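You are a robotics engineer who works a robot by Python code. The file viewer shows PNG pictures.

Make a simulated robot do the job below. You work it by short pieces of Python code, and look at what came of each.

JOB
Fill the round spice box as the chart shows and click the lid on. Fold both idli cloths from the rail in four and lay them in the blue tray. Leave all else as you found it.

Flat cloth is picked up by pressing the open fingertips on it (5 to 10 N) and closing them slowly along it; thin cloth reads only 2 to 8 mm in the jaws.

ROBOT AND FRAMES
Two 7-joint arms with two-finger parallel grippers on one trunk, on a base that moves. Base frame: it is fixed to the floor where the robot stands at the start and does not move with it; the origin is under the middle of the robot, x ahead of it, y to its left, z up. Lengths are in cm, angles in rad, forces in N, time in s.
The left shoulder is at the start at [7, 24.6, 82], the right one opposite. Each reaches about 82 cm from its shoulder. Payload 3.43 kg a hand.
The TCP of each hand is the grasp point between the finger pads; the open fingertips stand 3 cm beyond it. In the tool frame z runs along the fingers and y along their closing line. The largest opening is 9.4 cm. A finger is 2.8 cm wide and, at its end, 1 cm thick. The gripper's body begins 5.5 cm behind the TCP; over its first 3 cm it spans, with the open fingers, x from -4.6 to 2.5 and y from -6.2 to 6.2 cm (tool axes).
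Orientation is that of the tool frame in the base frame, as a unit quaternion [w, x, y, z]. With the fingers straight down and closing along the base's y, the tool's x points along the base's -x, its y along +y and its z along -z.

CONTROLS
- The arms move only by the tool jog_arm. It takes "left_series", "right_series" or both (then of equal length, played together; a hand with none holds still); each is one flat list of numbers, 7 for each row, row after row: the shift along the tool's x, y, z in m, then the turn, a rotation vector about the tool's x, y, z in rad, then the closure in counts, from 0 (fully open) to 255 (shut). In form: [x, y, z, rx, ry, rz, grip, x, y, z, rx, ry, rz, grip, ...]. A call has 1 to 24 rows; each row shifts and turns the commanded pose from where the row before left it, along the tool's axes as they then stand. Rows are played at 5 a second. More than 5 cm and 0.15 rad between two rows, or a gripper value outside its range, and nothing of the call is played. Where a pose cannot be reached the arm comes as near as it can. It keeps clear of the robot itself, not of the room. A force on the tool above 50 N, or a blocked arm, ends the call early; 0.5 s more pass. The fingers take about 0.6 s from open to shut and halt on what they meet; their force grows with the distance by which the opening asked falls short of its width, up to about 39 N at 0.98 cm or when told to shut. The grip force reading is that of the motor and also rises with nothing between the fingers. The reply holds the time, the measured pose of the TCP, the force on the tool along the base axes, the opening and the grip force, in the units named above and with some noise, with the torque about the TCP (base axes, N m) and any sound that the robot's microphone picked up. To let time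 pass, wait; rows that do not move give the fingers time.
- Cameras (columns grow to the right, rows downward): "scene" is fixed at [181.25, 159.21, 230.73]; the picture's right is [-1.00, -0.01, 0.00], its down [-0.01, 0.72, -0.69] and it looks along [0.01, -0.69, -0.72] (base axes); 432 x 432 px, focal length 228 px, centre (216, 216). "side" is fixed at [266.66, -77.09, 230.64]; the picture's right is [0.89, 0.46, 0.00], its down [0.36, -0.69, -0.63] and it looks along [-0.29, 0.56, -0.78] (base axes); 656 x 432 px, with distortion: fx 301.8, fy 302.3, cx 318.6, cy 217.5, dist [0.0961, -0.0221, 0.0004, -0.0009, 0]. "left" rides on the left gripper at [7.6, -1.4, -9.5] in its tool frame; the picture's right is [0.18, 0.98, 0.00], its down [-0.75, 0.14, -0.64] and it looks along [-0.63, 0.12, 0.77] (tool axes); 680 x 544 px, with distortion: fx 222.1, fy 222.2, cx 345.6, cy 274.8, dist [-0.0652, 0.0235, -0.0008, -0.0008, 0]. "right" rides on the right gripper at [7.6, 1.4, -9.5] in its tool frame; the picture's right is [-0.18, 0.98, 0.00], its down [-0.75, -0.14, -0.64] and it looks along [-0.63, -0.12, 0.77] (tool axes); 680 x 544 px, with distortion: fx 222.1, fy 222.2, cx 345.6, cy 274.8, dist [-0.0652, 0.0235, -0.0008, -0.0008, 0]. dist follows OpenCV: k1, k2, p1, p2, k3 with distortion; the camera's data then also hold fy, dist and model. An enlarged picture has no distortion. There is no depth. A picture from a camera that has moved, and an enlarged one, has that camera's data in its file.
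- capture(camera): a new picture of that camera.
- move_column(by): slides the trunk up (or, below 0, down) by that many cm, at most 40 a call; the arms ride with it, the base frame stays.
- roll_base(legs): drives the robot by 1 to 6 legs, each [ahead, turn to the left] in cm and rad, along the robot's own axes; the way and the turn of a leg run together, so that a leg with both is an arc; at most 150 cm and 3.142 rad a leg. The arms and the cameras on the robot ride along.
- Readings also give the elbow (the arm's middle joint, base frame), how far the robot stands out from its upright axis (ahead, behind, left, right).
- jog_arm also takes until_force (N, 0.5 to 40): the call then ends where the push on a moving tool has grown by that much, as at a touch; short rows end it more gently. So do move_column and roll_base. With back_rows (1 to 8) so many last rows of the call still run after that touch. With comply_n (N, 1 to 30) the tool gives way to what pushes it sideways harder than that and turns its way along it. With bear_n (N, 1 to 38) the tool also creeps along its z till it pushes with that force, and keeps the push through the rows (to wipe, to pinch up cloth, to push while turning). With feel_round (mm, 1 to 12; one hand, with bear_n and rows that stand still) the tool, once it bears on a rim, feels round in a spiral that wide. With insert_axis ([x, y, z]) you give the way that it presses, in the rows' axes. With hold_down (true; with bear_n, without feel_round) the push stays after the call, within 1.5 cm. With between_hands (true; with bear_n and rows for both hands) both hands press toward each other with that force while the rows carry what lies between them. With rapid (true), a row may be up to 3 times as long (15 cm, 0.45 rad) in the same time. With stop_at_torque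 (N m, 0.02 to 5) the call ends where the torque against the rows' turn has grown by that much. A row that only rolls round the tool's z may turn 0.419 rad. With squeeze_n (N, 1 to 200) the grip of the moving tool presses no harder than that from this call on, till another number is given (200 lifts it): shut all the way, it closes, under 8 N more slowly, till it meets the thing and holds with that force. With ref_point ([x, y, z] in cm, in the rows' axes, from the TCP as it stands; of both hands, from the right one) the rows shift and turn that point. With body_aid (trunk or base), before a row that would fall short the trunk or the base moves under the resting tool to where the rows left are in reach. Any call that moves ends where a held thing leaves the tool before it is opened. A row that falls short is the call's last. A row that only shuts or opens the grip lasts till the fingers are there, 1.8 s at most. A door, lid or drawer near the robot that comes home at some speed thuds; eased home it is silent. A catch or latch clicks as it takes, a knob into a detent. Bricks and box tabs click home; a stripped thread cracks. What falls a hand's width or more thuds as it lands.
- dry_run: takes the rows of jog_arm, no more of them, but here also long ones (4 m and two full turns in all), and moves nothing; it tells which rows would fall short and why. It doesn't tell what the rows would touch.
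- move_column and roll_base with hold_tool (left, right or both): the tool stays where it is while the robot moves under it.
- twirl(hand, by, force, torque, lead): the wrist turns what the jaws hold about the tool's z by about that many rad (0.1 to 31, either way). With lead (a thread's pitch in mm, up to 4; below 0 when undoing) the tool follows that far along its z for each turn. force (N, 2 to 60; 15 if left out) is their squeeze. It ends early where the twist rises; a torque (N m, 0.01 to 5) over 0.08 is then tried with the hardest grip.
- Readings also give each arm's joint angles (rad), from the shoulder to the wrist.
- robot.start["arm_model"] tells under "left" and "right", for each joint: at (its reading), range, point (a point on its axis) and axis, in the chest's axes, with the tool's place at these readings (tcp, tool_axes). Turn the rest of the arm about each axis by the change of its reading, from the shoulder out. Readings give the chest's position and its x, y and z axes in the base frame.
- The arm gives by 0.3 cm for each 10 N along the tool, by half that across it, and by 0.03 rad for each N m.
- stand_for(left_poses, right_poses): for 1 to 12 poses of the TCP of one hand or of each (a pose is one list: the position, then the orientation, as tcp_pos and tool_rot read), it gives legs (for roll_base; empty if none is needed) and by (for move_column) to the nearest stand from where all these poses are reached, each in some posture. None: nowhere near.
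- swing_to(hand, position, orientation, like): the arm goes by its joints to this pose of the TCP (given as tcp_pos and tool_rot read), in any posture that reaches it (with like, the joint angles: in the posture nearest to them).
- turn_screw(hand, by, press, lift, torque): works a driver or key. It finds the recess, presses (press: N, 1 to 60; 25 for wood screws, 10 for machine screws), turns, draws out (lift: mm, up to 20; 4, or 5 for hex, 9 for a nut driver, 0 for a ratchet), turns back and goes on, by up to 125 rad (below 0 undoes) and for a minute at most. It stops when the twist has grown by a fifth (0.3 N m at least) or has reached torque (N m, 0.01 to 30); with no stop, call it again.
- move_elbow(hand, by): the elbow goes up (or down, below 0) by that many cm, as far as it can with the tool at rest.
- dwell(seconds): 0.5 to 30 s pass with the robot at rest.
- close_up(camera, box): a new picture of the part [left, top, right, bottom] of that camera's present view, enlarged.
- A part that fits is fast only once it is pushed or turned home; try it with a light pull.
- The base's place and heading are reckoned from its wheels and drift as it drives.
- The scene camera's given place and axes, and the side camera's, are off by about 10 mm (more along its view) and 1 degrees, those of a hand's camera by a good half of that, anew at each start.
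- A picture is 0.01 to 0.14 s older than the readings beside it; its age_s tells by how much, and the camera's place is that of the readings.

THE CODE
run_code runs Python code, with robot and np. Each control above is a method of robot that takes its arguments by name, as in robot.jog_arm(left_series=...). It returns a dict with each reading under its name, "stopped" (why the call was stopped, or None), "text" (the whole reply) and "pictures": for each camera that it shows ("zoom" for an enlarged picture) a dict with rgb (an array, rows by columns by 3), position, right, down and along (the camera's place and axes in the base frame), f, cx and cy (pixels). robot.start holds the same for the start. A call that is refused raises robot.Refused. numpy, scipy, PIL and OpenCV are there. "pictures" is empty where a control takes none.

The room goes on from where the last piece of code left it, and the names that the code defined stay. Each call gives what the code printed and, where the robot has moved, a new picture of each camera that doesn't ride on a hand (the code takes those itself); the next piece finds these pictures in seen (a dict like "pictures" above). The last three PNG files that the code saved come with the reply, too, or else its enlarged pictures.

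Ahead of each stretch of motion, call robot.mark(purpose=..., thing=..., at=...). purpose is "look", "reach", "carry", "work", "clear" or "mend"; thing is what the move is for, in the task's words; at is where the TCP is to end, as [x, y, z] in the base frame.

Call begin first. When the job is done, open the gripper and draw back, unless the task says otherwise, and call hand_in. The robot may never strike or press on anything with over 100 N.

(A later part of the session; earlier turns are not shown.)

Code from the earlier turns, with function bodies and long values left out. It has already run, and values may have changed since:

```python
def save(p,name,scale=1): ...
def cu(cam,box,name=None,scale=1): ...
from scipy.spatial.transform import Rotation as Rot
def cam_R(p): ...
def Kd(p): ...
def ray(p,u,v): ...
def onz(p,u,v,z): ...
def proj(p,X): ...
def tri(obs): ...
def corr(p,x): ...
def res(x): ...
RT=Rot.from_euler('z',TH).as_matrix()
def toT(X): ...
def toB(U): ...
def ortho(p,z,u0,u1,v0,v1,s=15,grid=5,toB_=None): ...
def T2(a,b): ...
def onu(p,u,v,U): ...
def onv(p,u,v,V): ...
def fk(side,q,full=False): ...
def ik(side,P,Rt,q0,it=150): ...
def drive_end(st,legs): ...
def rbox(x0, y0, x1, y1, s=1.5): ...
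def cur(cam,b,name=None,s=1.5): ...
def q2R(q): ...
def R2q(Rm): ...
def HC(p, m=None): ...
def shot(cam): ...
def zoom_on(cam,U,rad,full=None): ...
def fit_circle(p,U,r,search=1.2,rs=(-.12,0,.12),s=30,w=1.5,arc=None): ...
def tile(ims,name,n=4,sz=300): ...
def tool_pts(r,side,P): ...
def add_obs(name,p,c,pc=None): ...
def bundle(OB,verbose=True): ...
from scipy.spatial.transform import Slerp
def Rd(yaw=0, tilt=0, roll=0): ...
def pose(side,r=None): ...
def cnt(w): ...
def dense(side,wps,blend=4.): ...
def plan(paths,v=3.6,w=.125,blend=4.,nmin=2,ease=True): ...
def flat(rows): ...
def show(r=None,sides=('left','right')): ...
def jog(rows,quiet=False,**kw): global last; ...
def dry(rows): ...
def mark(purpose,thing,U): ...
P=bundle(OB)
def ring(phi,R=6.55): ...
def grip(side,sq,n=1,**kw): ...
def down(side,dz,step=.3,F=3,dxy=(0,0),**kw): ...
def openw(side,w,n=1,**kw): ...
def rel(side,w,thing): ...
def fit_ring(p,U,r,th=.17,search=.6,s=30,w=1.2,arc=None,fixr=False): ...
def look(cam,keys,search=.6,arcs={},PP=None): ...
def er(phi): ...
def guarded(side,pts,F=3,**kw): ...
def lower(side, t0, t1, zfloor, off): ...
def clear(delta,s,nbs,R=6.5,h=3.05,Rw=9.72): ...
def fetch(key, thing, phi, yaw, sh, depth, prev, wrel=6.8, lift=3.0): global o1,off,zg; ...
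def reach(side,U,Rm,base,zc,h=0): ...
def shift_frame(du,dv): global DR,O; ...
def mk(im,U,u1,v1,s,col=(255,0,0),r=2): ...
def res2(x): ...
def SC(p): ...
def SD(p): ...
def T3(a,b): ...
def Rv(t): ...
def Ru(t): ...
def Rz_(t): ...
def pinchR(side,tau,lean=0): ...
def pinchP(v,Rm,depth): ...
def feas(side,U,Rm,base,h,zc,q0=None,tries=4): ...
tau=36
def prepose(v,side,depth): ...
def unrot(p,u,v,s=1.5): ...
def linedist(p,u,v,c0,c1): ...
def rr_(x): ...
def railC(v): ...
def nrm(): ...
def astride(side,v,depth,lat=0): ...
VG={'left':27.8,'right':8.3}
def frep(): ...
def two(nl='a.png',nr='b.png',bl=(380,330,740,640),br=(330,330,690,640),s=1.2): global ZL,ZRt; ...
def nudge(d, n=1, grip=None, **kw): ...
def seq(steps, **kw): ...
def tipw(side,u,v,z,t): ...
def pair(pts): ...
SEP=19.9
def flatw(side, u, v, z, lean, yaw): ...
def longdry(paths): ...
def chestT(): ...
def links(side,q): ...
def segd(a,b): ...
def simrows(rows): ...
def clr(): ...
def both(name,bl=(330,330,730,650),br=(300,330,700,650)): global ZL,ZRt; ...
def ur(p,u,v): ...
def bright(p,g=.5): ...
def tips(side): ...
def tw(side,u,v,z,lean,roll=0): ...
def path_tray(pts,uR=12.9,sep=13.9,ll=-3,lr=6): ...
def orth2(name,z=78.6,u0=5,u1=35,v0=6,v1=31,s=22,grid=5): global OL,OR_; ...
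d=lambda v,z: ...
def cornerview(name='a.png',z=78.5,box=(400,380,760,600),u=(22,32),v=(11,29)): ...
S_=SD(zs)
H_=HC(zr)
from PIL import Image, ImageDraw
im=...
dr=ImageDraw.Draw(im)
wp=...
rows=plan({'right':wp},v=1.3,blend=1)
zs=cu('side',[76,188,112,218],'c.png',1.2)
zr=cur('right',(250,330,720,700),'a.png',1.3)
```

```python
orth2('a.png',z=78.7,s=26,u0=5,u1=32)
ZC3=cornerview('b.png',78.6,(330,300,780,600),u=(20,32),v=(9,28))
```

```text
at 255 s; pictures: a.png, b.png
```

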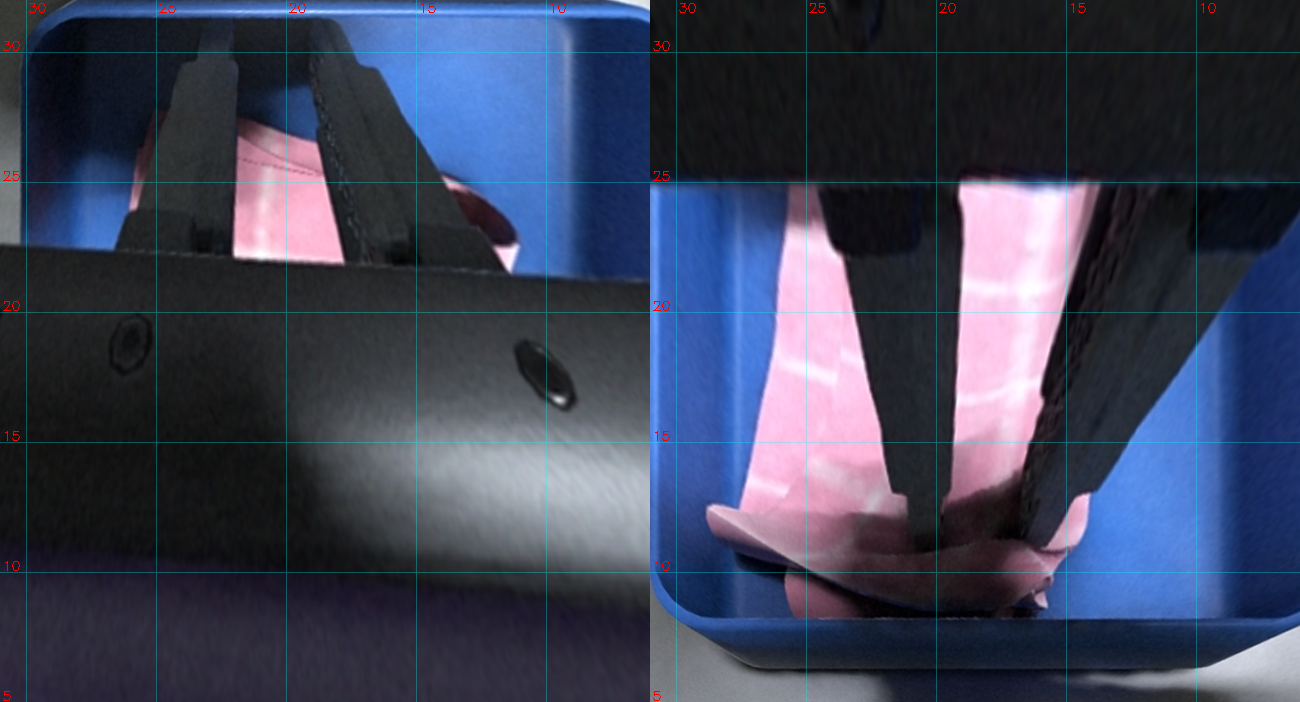

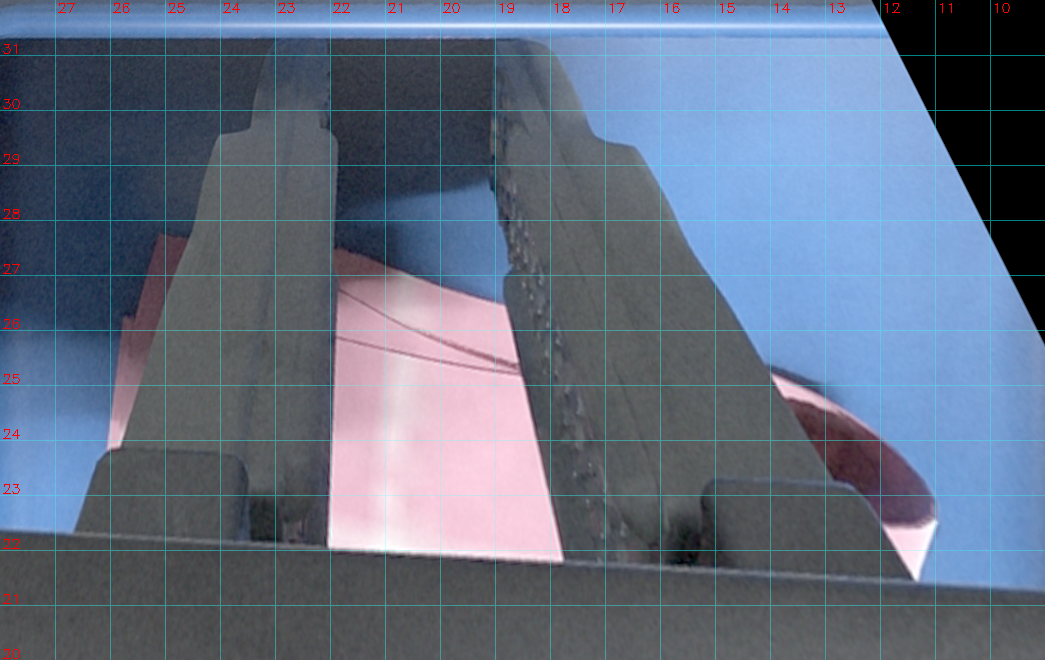

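```python
mark('clear','pink idli cloth',[11.8,18.2,87.5])
rows=plan({'right':[flatw('right',12.4,18.4,80.3,12,0),flatw('right',12.6,18.2,84.5,10,0)],'left':[tw('left',29.6,20.5,80.6,9,-2),tw('left',28,17.5,84.5,4,0)]},v=2.2,blend=1); print(min(simrows(rows))); jog(rows)
zs=cu('side',[76,188,112,218],'c.png',1.2); zs['cam']='side'
both('b.png',(330,330,800,700),(200,330,670,700)); orth2('a.png',z=78.7,s=24,u0=5,u1=33)
```

```text
(np.float64(5.3), 2, 2)
right T [12.11 18.18 87.72] z [0.173, 0.002, -0.985] y [-0.001, 1.0, 0.001] F [ 0.2 -0.5  0.3] open 2.77 gf 0.1 elb [ -0. -12. 117.] q [1.234, 0.831, 1.119, 2.386, -2.004, -1.496, 1.834]
left T [27.74 17.47 87.53] z [0.075, 0.002, -0.997] y [0.003, -1.0, -0.001] F [-0.2 -0.4 -0.2] open 2.85 gf 0.1 elb [ 31.  46. 124.] q [1.576, -0.044, 1.0, 1.459, -1.243, -1.208, -0.929]
t 256.6 stopped: None ["left joints allow a turn about the tool's z of: [2.094, -3.491]", "right joints allow a turn about the tool's z of: [1.222, -5.934]"] chest [-10.01  38.57 125.65]
at 257 s; pictures: scene, side, c.png, b.png, a.png
```

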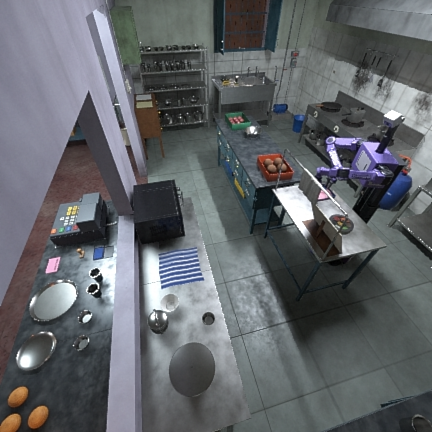

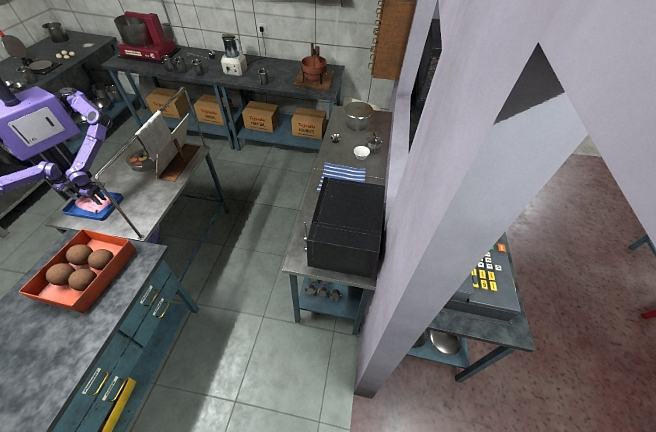

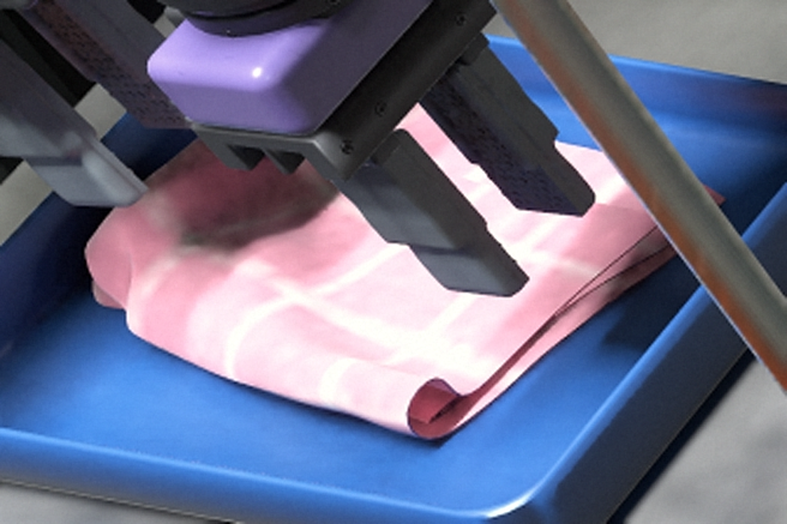

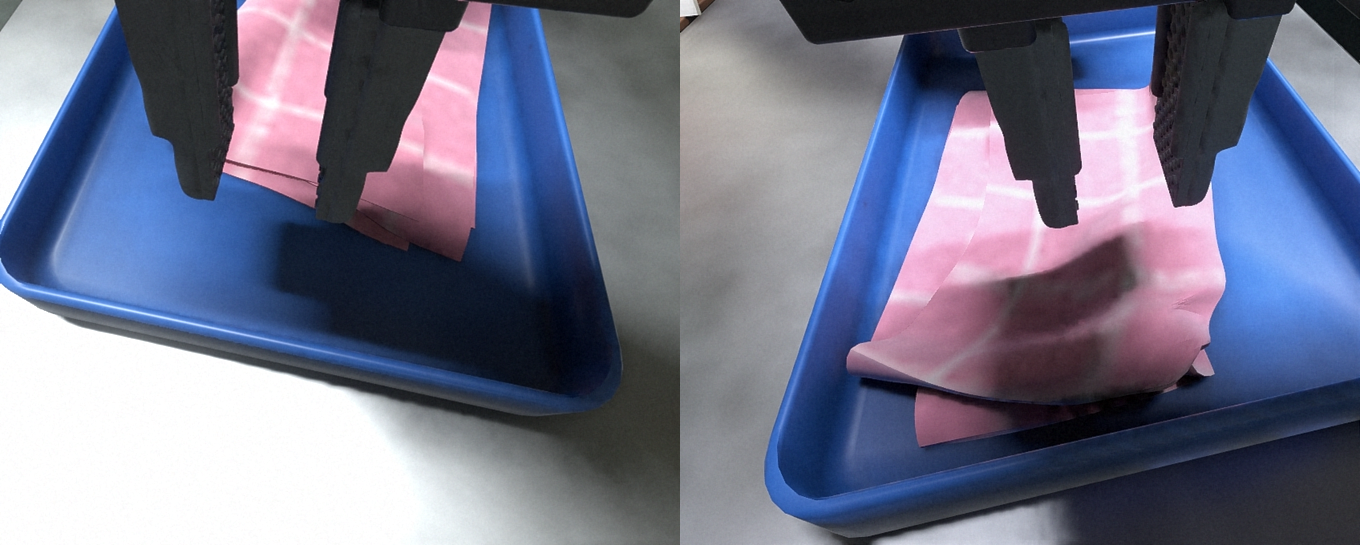

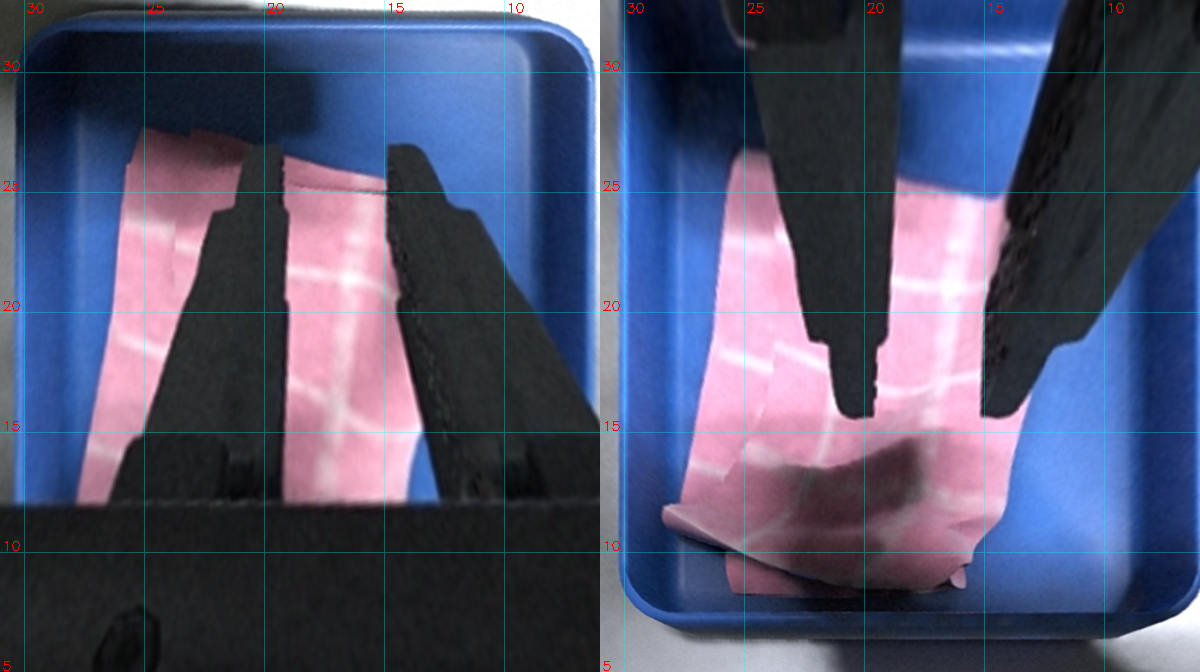

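```python
print(tau,VG,SEP)
zs=cu('side',[120,100,195,175],'a.png',1.5); zc=cu('scene',[290,165,340,215],'b.png',1.6)
```

```text
36 {'left': 27.8, 'right': 8.3} 19.9
at 257 s; pictures: a.png, b.png
```

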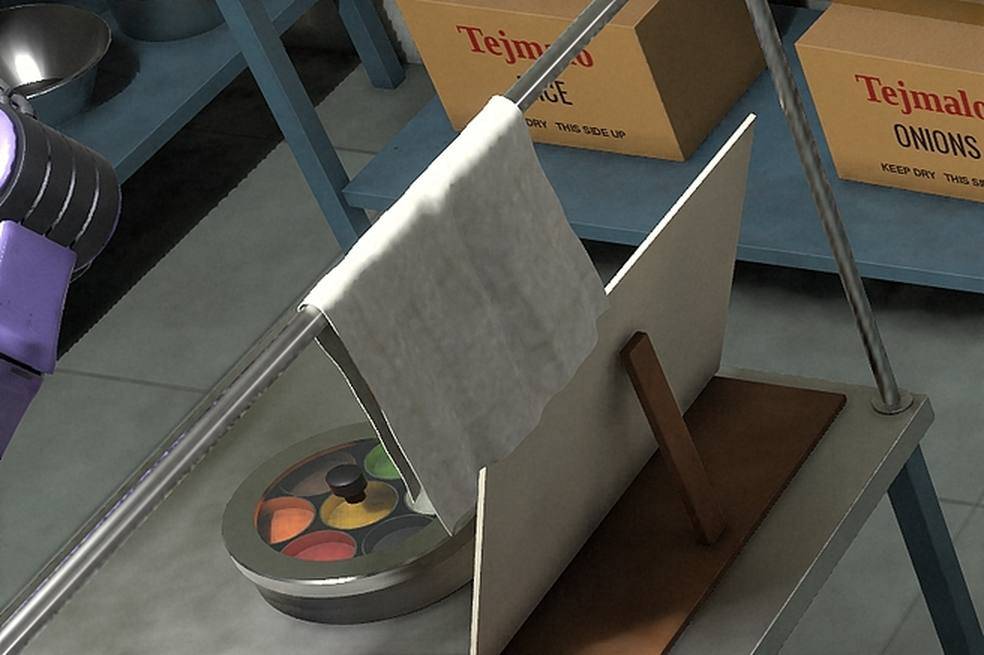

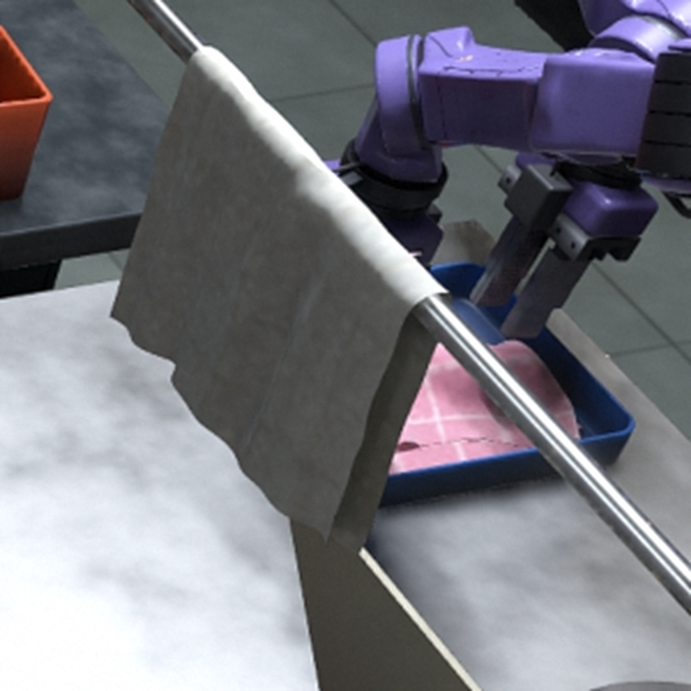

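```python
VG={'left':56.4,'right':37.3}
base=(-10.0,38.57)
for h in(-10,-5,0,5,10):
    for tau in(25,30,36,42):
        out=[]
        for s in VG:
            for dep in(1.3,-3.5):
                U,Rm=astride(s,VG[s],dep,0.9 if dep>0 else 0); q=feas(s,U,Rm,base,h,125.6)
                out.append((round(float(reach(s,U,Rm,base,125.6,h)),1),q is not None))
        print(h,tau,out)
```

```text
-10 25 [(54.8, True), (53.8, True), (66.9, False), (65.8, False)]
-10 30 [(53.0, True), (51.5, True), (65.3, False), (63.7, False)]
-10 36 [(50.9, True), (48.9, True), (63.3, False), (61.3, True)]
-10 42 [(48.8, True), (46.3, True), (61.4, True), (58.9, True)]
-5 25 [(56.8, True), (55.7, True), (64.9, False), (63.7, False)]
-5 30 [(55.0, True), (53.5, True), (63.2, False), (61.7, True)]
-5 36 [(52.9, True), (50.9, True), (61.2, True), (59.3, True)]
-5 42 [(50.8, True), (48.3, True), (59.4, True), (56.9, True)]
0 25 [(58.8, True), (57.7, True), (62.8, False), (61.7, True)]
0 30 [(57.0, True), (55.5, True), (61.1, True), (59.7, True)]
0 36 [(54.9, True), (52.9, True), (59.2, True), (57.2, True)]
0 42 [(52.9, True), (50.3, True), (57.3, True), (54.9, True)]
5 25 [(60.9, True), (59.7, True), (60.7, True), (59.7, True)]
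5 30 [(59.1, True), (57.5, True), (59.0, True), (57.6, True)]
5 36 [(57.0, True), (54.9, True), (57.0, True), (55.2, True)]
5 42 [(55.0, True), (52.4, True), (55.1, True), (52.8, True)]
10 25 [(63.0, False), (61.8, True), (58.6, True), (57.6, True)]
10 30 [(61.3, True), (59.6, True), (56.9, True), (55.6, True)]
10 36 [(59.2, True), (57.0, True), (54.9, True), (53.1, True)]
10 42 [(57.1, True), (54.4, True), (53.0, True), (50.8, True)]
at 257 s; pictures: none, as the robot has not moved
```

```python
tau=36
mark('reach','white idli cloth',astride('right',37.3,-4)[0])
last=robot.roll_base(legs=[[0,0.36]]); show(); print(last['text'].split('robot x')[1][:60])
def toRail(dep=-4.5):
    P={}
    for s in VG:
        p,Rm=pose(s); U,R1=astride(s,VG[s],dep); sl=Slerp([0,1],Rot.from_matrix([Rm,R1]))
        m1=p+(U-p)*np.array([.25,.35,.3]); m2=p+(U-p)*np.array([.6,.85,.9]); U0=astride(s,VG[s],dep-4)[0]
        P[s]=[(m1,sl(.3).as_matrix()),(m2,sl(.85).as_matrix(),3.6),(U0,R1,3.6),(U,R1,3.6)]
    return P
PP=toRail(); rows=plan(PP,v=4.2,w=.13,blend=5); dry(rows); print([float(a[0]) for a in simrows(rows)])
for s in PP: print(s,[np.round(w[0],1).tolist() for w in PP[s]])
```

```text
left T [32.84 32.27 87.48] z [0.069, 0.031, -0.997] y [0.359, -0.933, -0.004] F [ 0.8 -0.2 -0.3] open 2.85 gf 0.0 elb [ 26.  60. 124.] q [1.576, -0.042, 1.0, 1.456, -1.243, -1.206, -0.932]
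right T [17.99 27.37 87.68] z [0.161, 0.064, -0.985] y [-0.357, 0.934, 0.003] F [-0.  -0.7  0.6] open 2.77 gf 0.1 elb [ 17.  -5. 117.] q [1.236, 0.829, 1.119, 2.382, -2.002, -1.496, 1.833]
t 258.3 stopped: None [] chest [-10.02  38.49 125.64]
, y, heading: [47.31, -14.24, 0.287]
stands out: [51.0, 27.0
18 rows: every row is in reach
[4.8, 4.4, 4.0, 3.9, 3.8, 3.9, 4.0, 4.2, 4.5, 4.8, 5.2, 5.7, 5.9, 6.0, 6.2, 6.6, 6.7, 6.7]
left [[38.5, 40.7, 100.9], [46.5, 52.8, 127.6], [53.2, 56.4, 135.3], [55.6, 56.4, 132.1]]
right [[27.3, 30.8, 101.0], [40.5, 35.8, 127.6], [53.1, 37.3, 135.3], [55.4, 37.3, 132.1]]
at 258 s; pictures: scene, side
```

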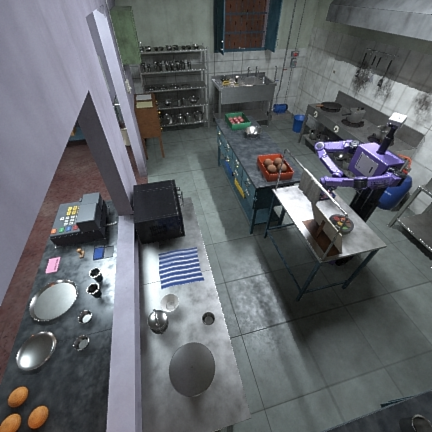

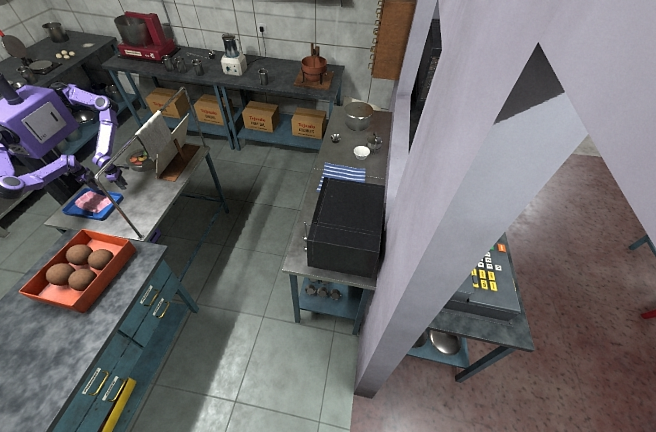

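```python
PP=toRail(-3.5); rows=plan(PP,v=4.0,w=.125,blend=5); jog(rows); clr()
L=shot('left'); R_=shot('right')
save(np.hstack([np.rot90(L['rgb'],2),np.rot90(R_['rgb'],2)]),'c.png')
zs=cu('side',[110,80,200,170],'a.png',1.3)
```

```text
left T [ 56.21  56.51 131.16] z [0.586, -0.006, -0.81] y [0.81, -0.002, 0.586] F [ 1.5  0.5 -1.7] open 3.44 gf 0.1 elb [ 18.  75. 142.] q [2.283, 0.518, 1.1, 1.319, -0.979, -1.388, -0.442]
right T [ 55.97  37.39 131.32] z [0.588, -0.004, -0.809] y [-0.809, -0.001, -0.588] F [-0.6 -1.8  0.4] open 3.4 gf 0.0 elb [ 25.  13. 134.] q [1.838, 0.12, 1.826, 1.038, -1.375, -1.902, -0.084]
t 262.5 stopped: None ["left joints allow a turn about the tool's z of: [2.618, -4.363]", "right joints allow a turn about the tool's z of: [3.142, -2.793]"] chest [-10.05  38.6  125.67]
arm clearance (6.7, 2, 2)
at 262 s; pictures: scene, side, c.png, a.png
```

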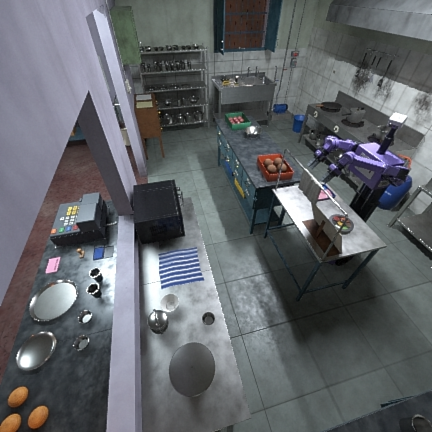

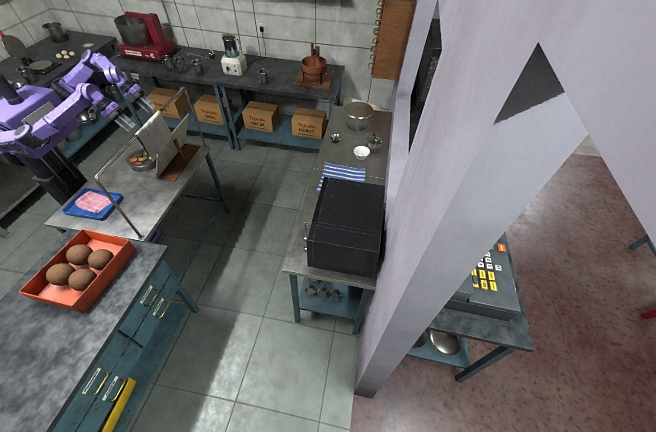

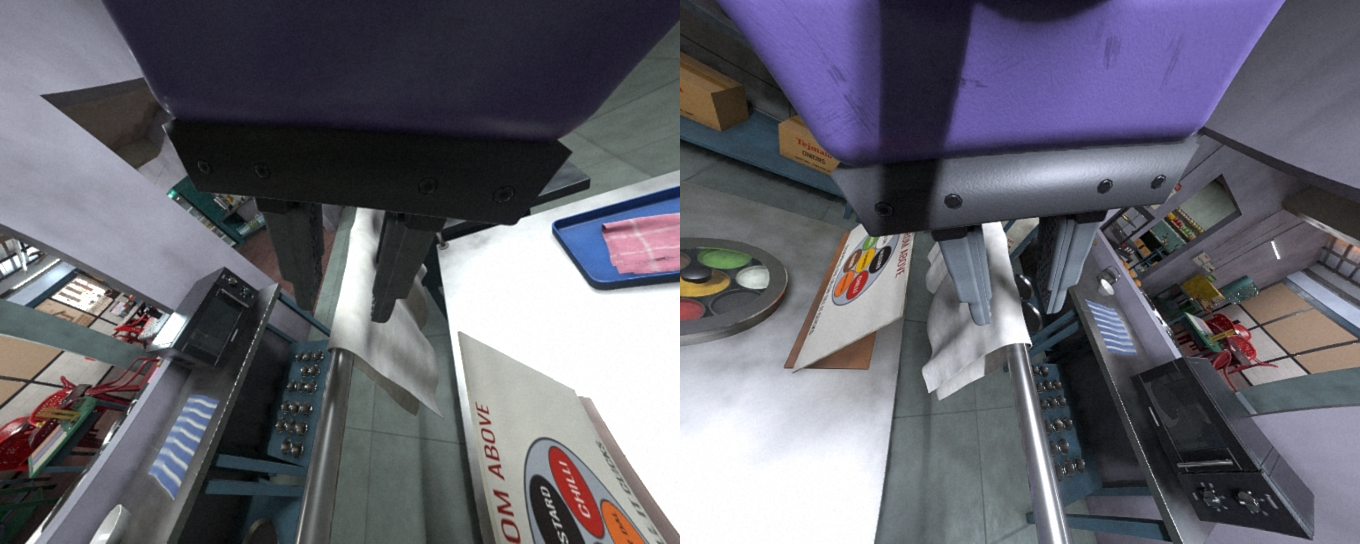

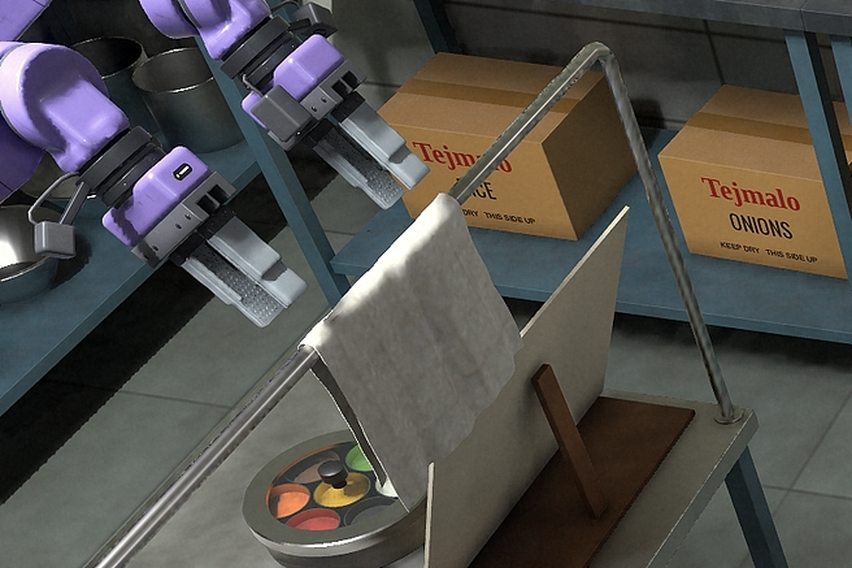

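```python
def overlay(p,name,pts,s=1.5):
    H=HC(p); im=Image.fromarray(np.ascontiguousarray(np.rot90(p['rgb'],2))); w,h=im.size
    im=im.resize((int(w*s),int(h*s)),Image.BICUBIC); dr=ImageDraw.Draw(im)
    for X,lab in pts:
        uv=proj(H,toB(np.array(X,float))[None])[0]; x,y=(w-uv[0])*s,(h-uv[1])*s
        dr.ellipse([x-2,y-2,x+2,y+2],fill=(255,0,0)); 
        if lab: dr.text((x+4,y-5),lab,fill=(255,0,0))
    im.save(name)
def railpts(cam,vs):
    c=toT(HC(shot(cam))['position']); out=[]
    for v in vs:
        C=railC(v); d=C-c; d[1]=0; d/=np.linalg.norm(d); n=np.array([-d[2],0,d[0]])
        out+=[(C+.8*n,'%g'%v),(C-.8*n,'')]
    return out
ZL=cur('left',(400,400,760,690)); ZL['cam']='left'; ZRt=cur('right',(300,400,660,690)); ZRt['cam']='right'
overlay(ZL,'a.png',railpts('left',[56,57,58,59,60,61,62,63,64])); overlay(ZRt,'b.png',railpts('right',[29,30,31,32,33,34,35,36,37]))
zs=cu('side',[132,108,180,165],'c.png',1.8)
try: print(fit_ring(HC(zoom_on('right',P['lid'],12)),P['lid'],7.75,th=0,s=24))
except Exception as e: print(e)
```

```text
(array([26.23, 62.73, 83.  ]), np.float64(7.775943468339921), array([[[121, 125, 126],
        [121, 124, 124],
        [124, 126, 125],
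        ...,
        [159, 160, 165],
        [163, 165, 171],
        [165, 168, 174]],

       [[120, 123, 125],
        [124, 125, 125],
        [126, 127, 126],
        ...,
        [158, 160, 166],
        [163, 164, 170],
        [164, 167, 172]],

       [[125, 127, 127],
        [126, 127, 127],
        [126, 128, 129],
        ...,
        [158, 161, 165],
        [159, 162, 168],
        [159, 161, 167]],

       ...,

       [[  0,   0,   0],
        [  0,   0,   0],
        [  0,   0,   0],
        ...,
        [  0,   0,   0],
        [  0,   0,   0],
        [  0,   0,   0]],

       [[  0,   0,   0],
        [  0,   0,   0],
        [  0,   0,   0],
        ...,
        [  0,   0,   0],
        [  0,   0,   0],
        [  0,   0,   0]],

       [[  0,   0,   0],
        [  0,   0,   0],
        [  0,   0,   0],
        ...,
        [  0,   0,   0],
        [  0,   0,   0],
        [  0,   0,   0]]], shape=(440, 440, 3), dtype=uint8))
at 262 s; pictures: a.png, b.png, c.png
```

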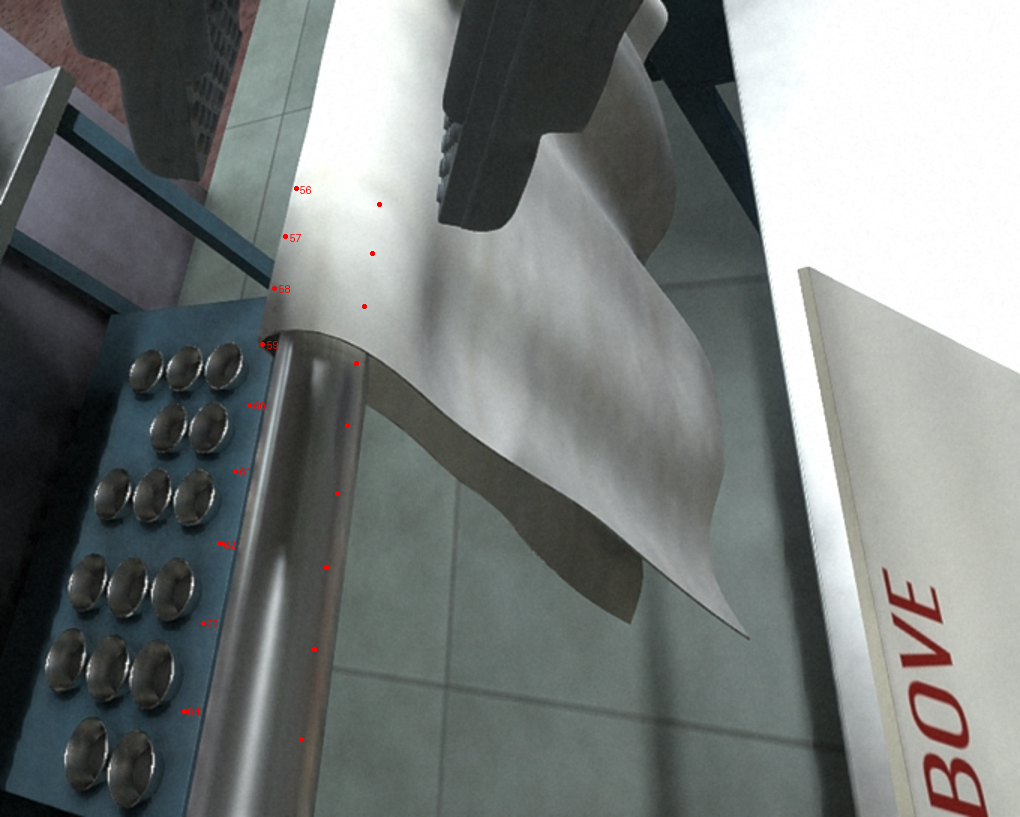

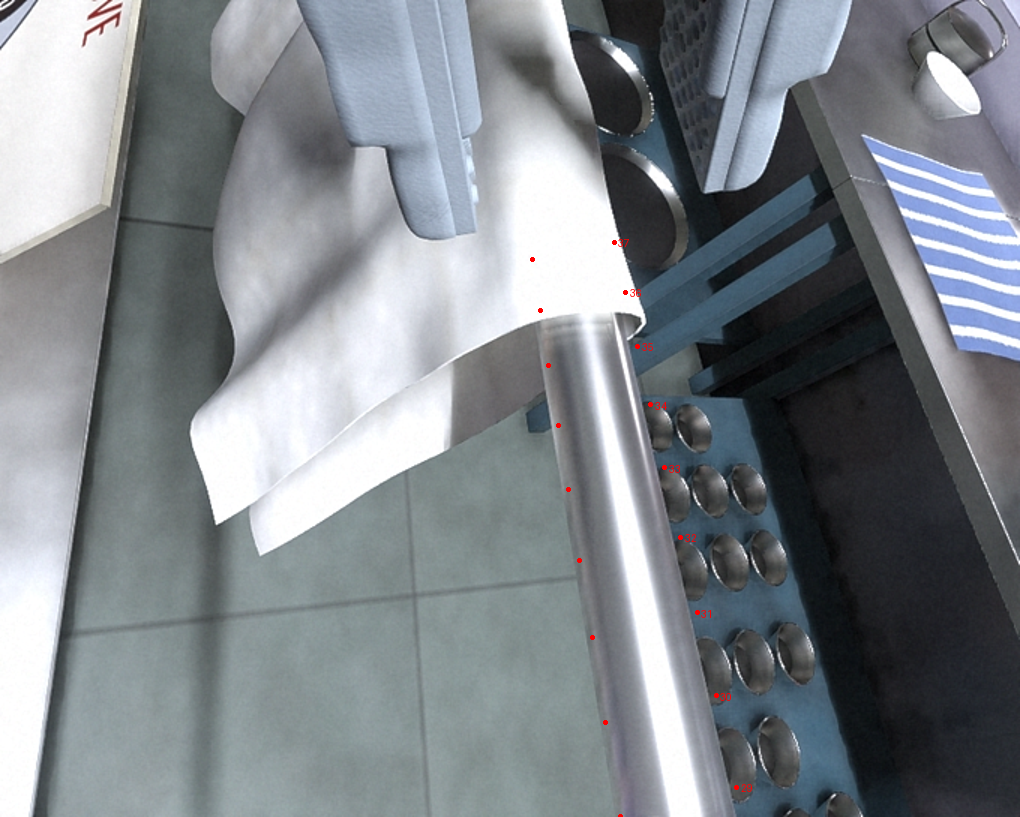

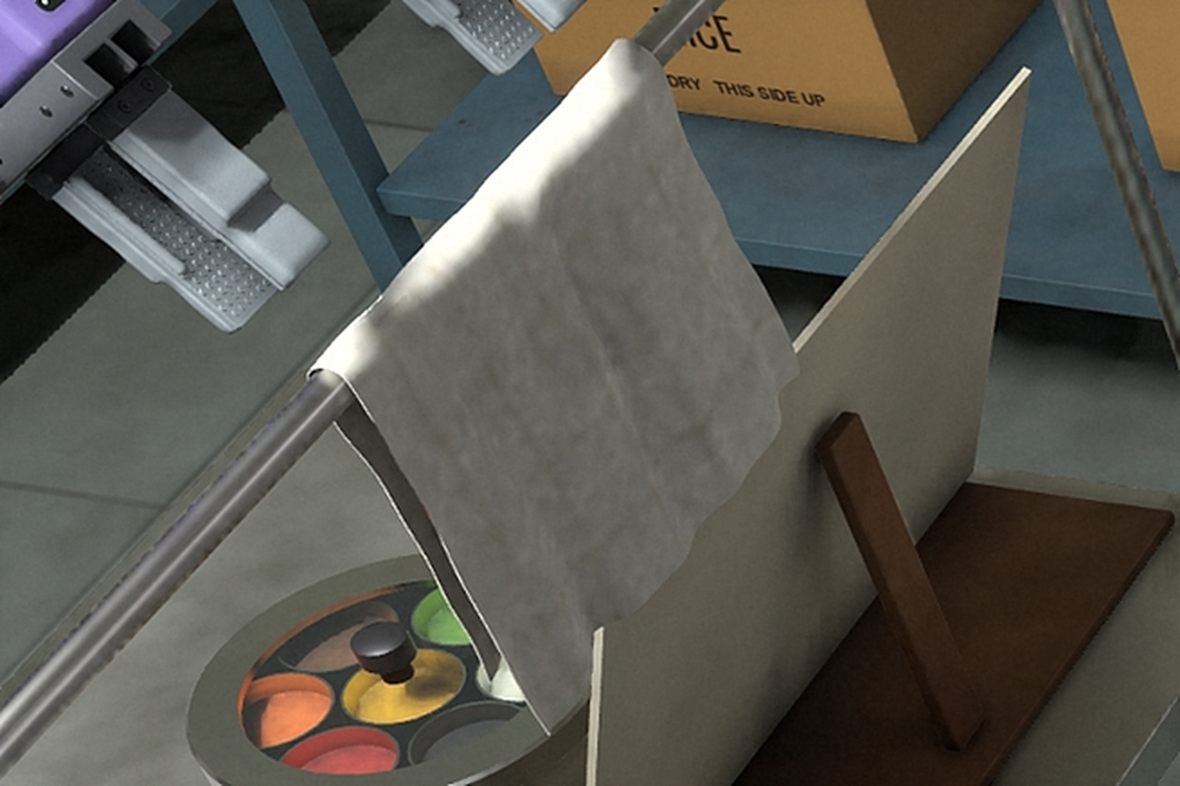

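```python
S_=SD(zs); HL=HC(ZL); HR=HC(ZRt)
print('R near',T3((HR,*unrot(ZRt,216,524)),(S_,492/1.8,683/1.8)))
print('R far ',T3((HR,*unrot(ZRt,260,555)),(S_,550/1.8,735/1.8)))
zc=cu('scene',[304,186,328,210],'b.png',2); C_=SC(zc)
print('edgeR',toT(onu(HR,*unrot(ZRt,590,315),59.35)) if False else '')
for nm,H,Z,px in(('R',HR,ZRt,(585,314)),('L',HL,ZL,(312,332))):
    c=toT(H['position']); X=toT(onz(H,*unrot(Z,*px),126.85)); print(nm,'edge on rail',X)
print('L far from side?',T3((HL,*unrot(ZL,631,624)),(S_,800/1.8,362/1.8)))
```

```text
R near (array([ 58.85,  36.33, 109.94]), [0.13, 0.13])
R far  (array([ 60.91,  35.88, 107.85]), [0.17, 0.17])
edgeR 
R edge on rail [ 59.08  35.34 126.85]
L edge on rail [ 59.37  59.02 126.85]
L far from side? (array([ 60.57,  59.73, 109.91]), [0.08, 0.08])
at 262 s; pictures: b.png
```

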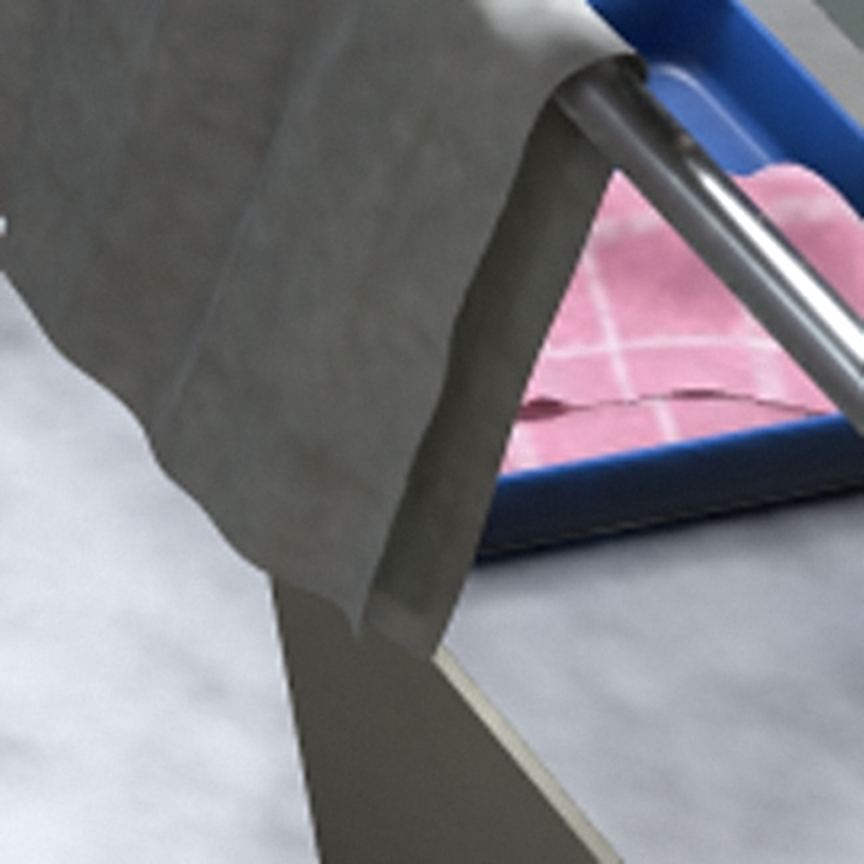

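```python
print('L far ',T3((HL,*unrot(ZL,631,624)),(C_,357/2,638/2)))
print('L near',T3((HL,*unrot(ZL,750,639)),(C_,432/2,660/2)))
frep_=None
F0={s:np.array(last[s+'_ft_force'])@RT for s in VG}; frep()
```

```text
L far  (array([ 60.74,  59.69, 109.71]), [0.06, 0.06])
L near (array([ 58.13,  59.54, 108.29]), [0.02, 0.02])
left lat -0.04 depth -3.41 v 56.51 Fn 0.0 Fz 0.0 open 3.44 gf 0.1 None
right lat -0.01 depth -3.58 v 37.39 Fn 0.0 Fz 0.0 open 3.4 gf 0.0 None
at 262 s; pictures: none, as the robot has not moved
```

```python
VG={'left':56.7,'right':37.65}; LO={'left':-.22,'right':.02}
mark('reach','white idli cloth',astride('right',VG['right'],.3,.8)[0])
rows=plan({s:[astride(s,VG[s],-1.2,LO[s]),astride(s,VG[s],.35,LO[s]+.1),astride(s,VG[s],.35,LO[s]+.55)] for s in VG},v=1.2,blend=.4)
jog(rows,quiet=True); frep()
both('a.png',(400,380,760,670),(300,380,660,670))
```

```text
left lat 0.34 depth 0.39 v 56.75 Fn -1.7 Fz 0.1 open 3.48 gf 1.0 None
right lat 0.48 depth 0.4 v 37.68 Fn -1.5 Fz 0.5 open 3.4 gf 0.8 None
at 266 s; pictures: scene, side, a.png
```

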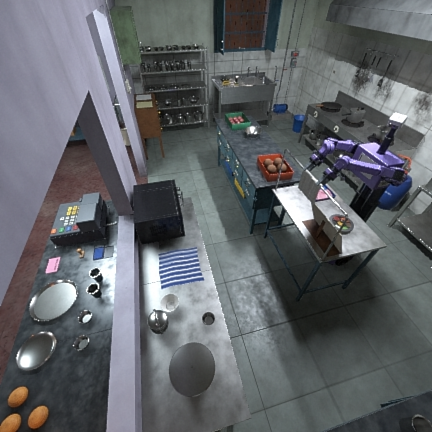

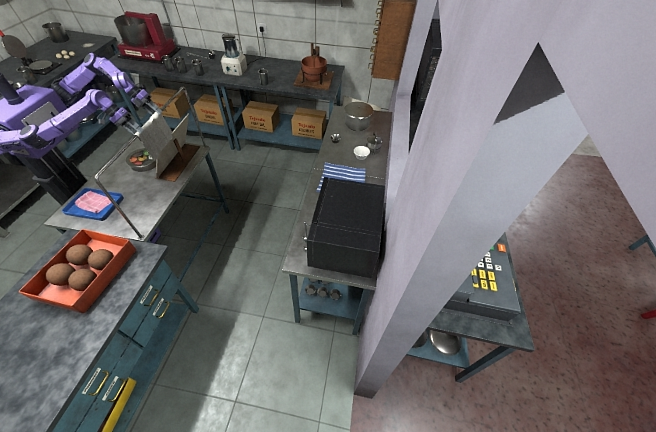

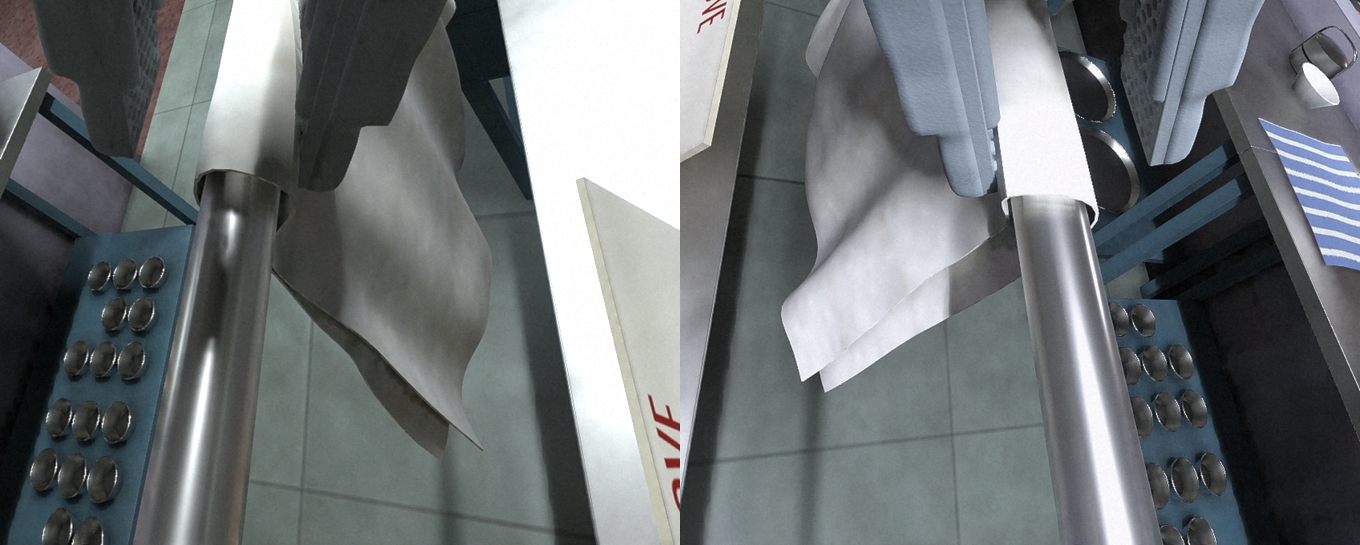

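```python
mark('work','white idli cloth',astride('right',VG['right'],2.4,.6)[0])
zt=pinchR('left',tau)[:,2]
st=[({'left':nrm()*.12,'right':nrm()*.12},None)]+[({'left':zt*.6/7,'right':zt*2.0/7},None)]*7
seq(st); frep()
def hems():
    global ZL,ZRt,zs,zc
    ZL=cur('left',(400,400,760,690)); ZL['cam']='left'; ZRt=cur('right',(300,400,660,690)); ZRt['cam']='right'
    save(np.hstack([np.rot90(ZL['rgb'],2),np.rot90(ZRt['rgb'],2)]),'a.png')
    zs=cu('side',[132,108,180,165],'c.png',1.5); zc=cu('scene',[292,172,336,216],'b.png',2)
hems()
```

```text
left lat 0.36 depth 0.78 v 56.71 Fn -3.0 Fz -0.7 open 3.48 gf 1.4 None
right lat 0.42 depth 2.12 v 37.77 Fn -8.4 Fz -3.6 open 3.51 gf 4.5 None
at 268 s; pictures: scene, side, a.png, c.png, b.png
```

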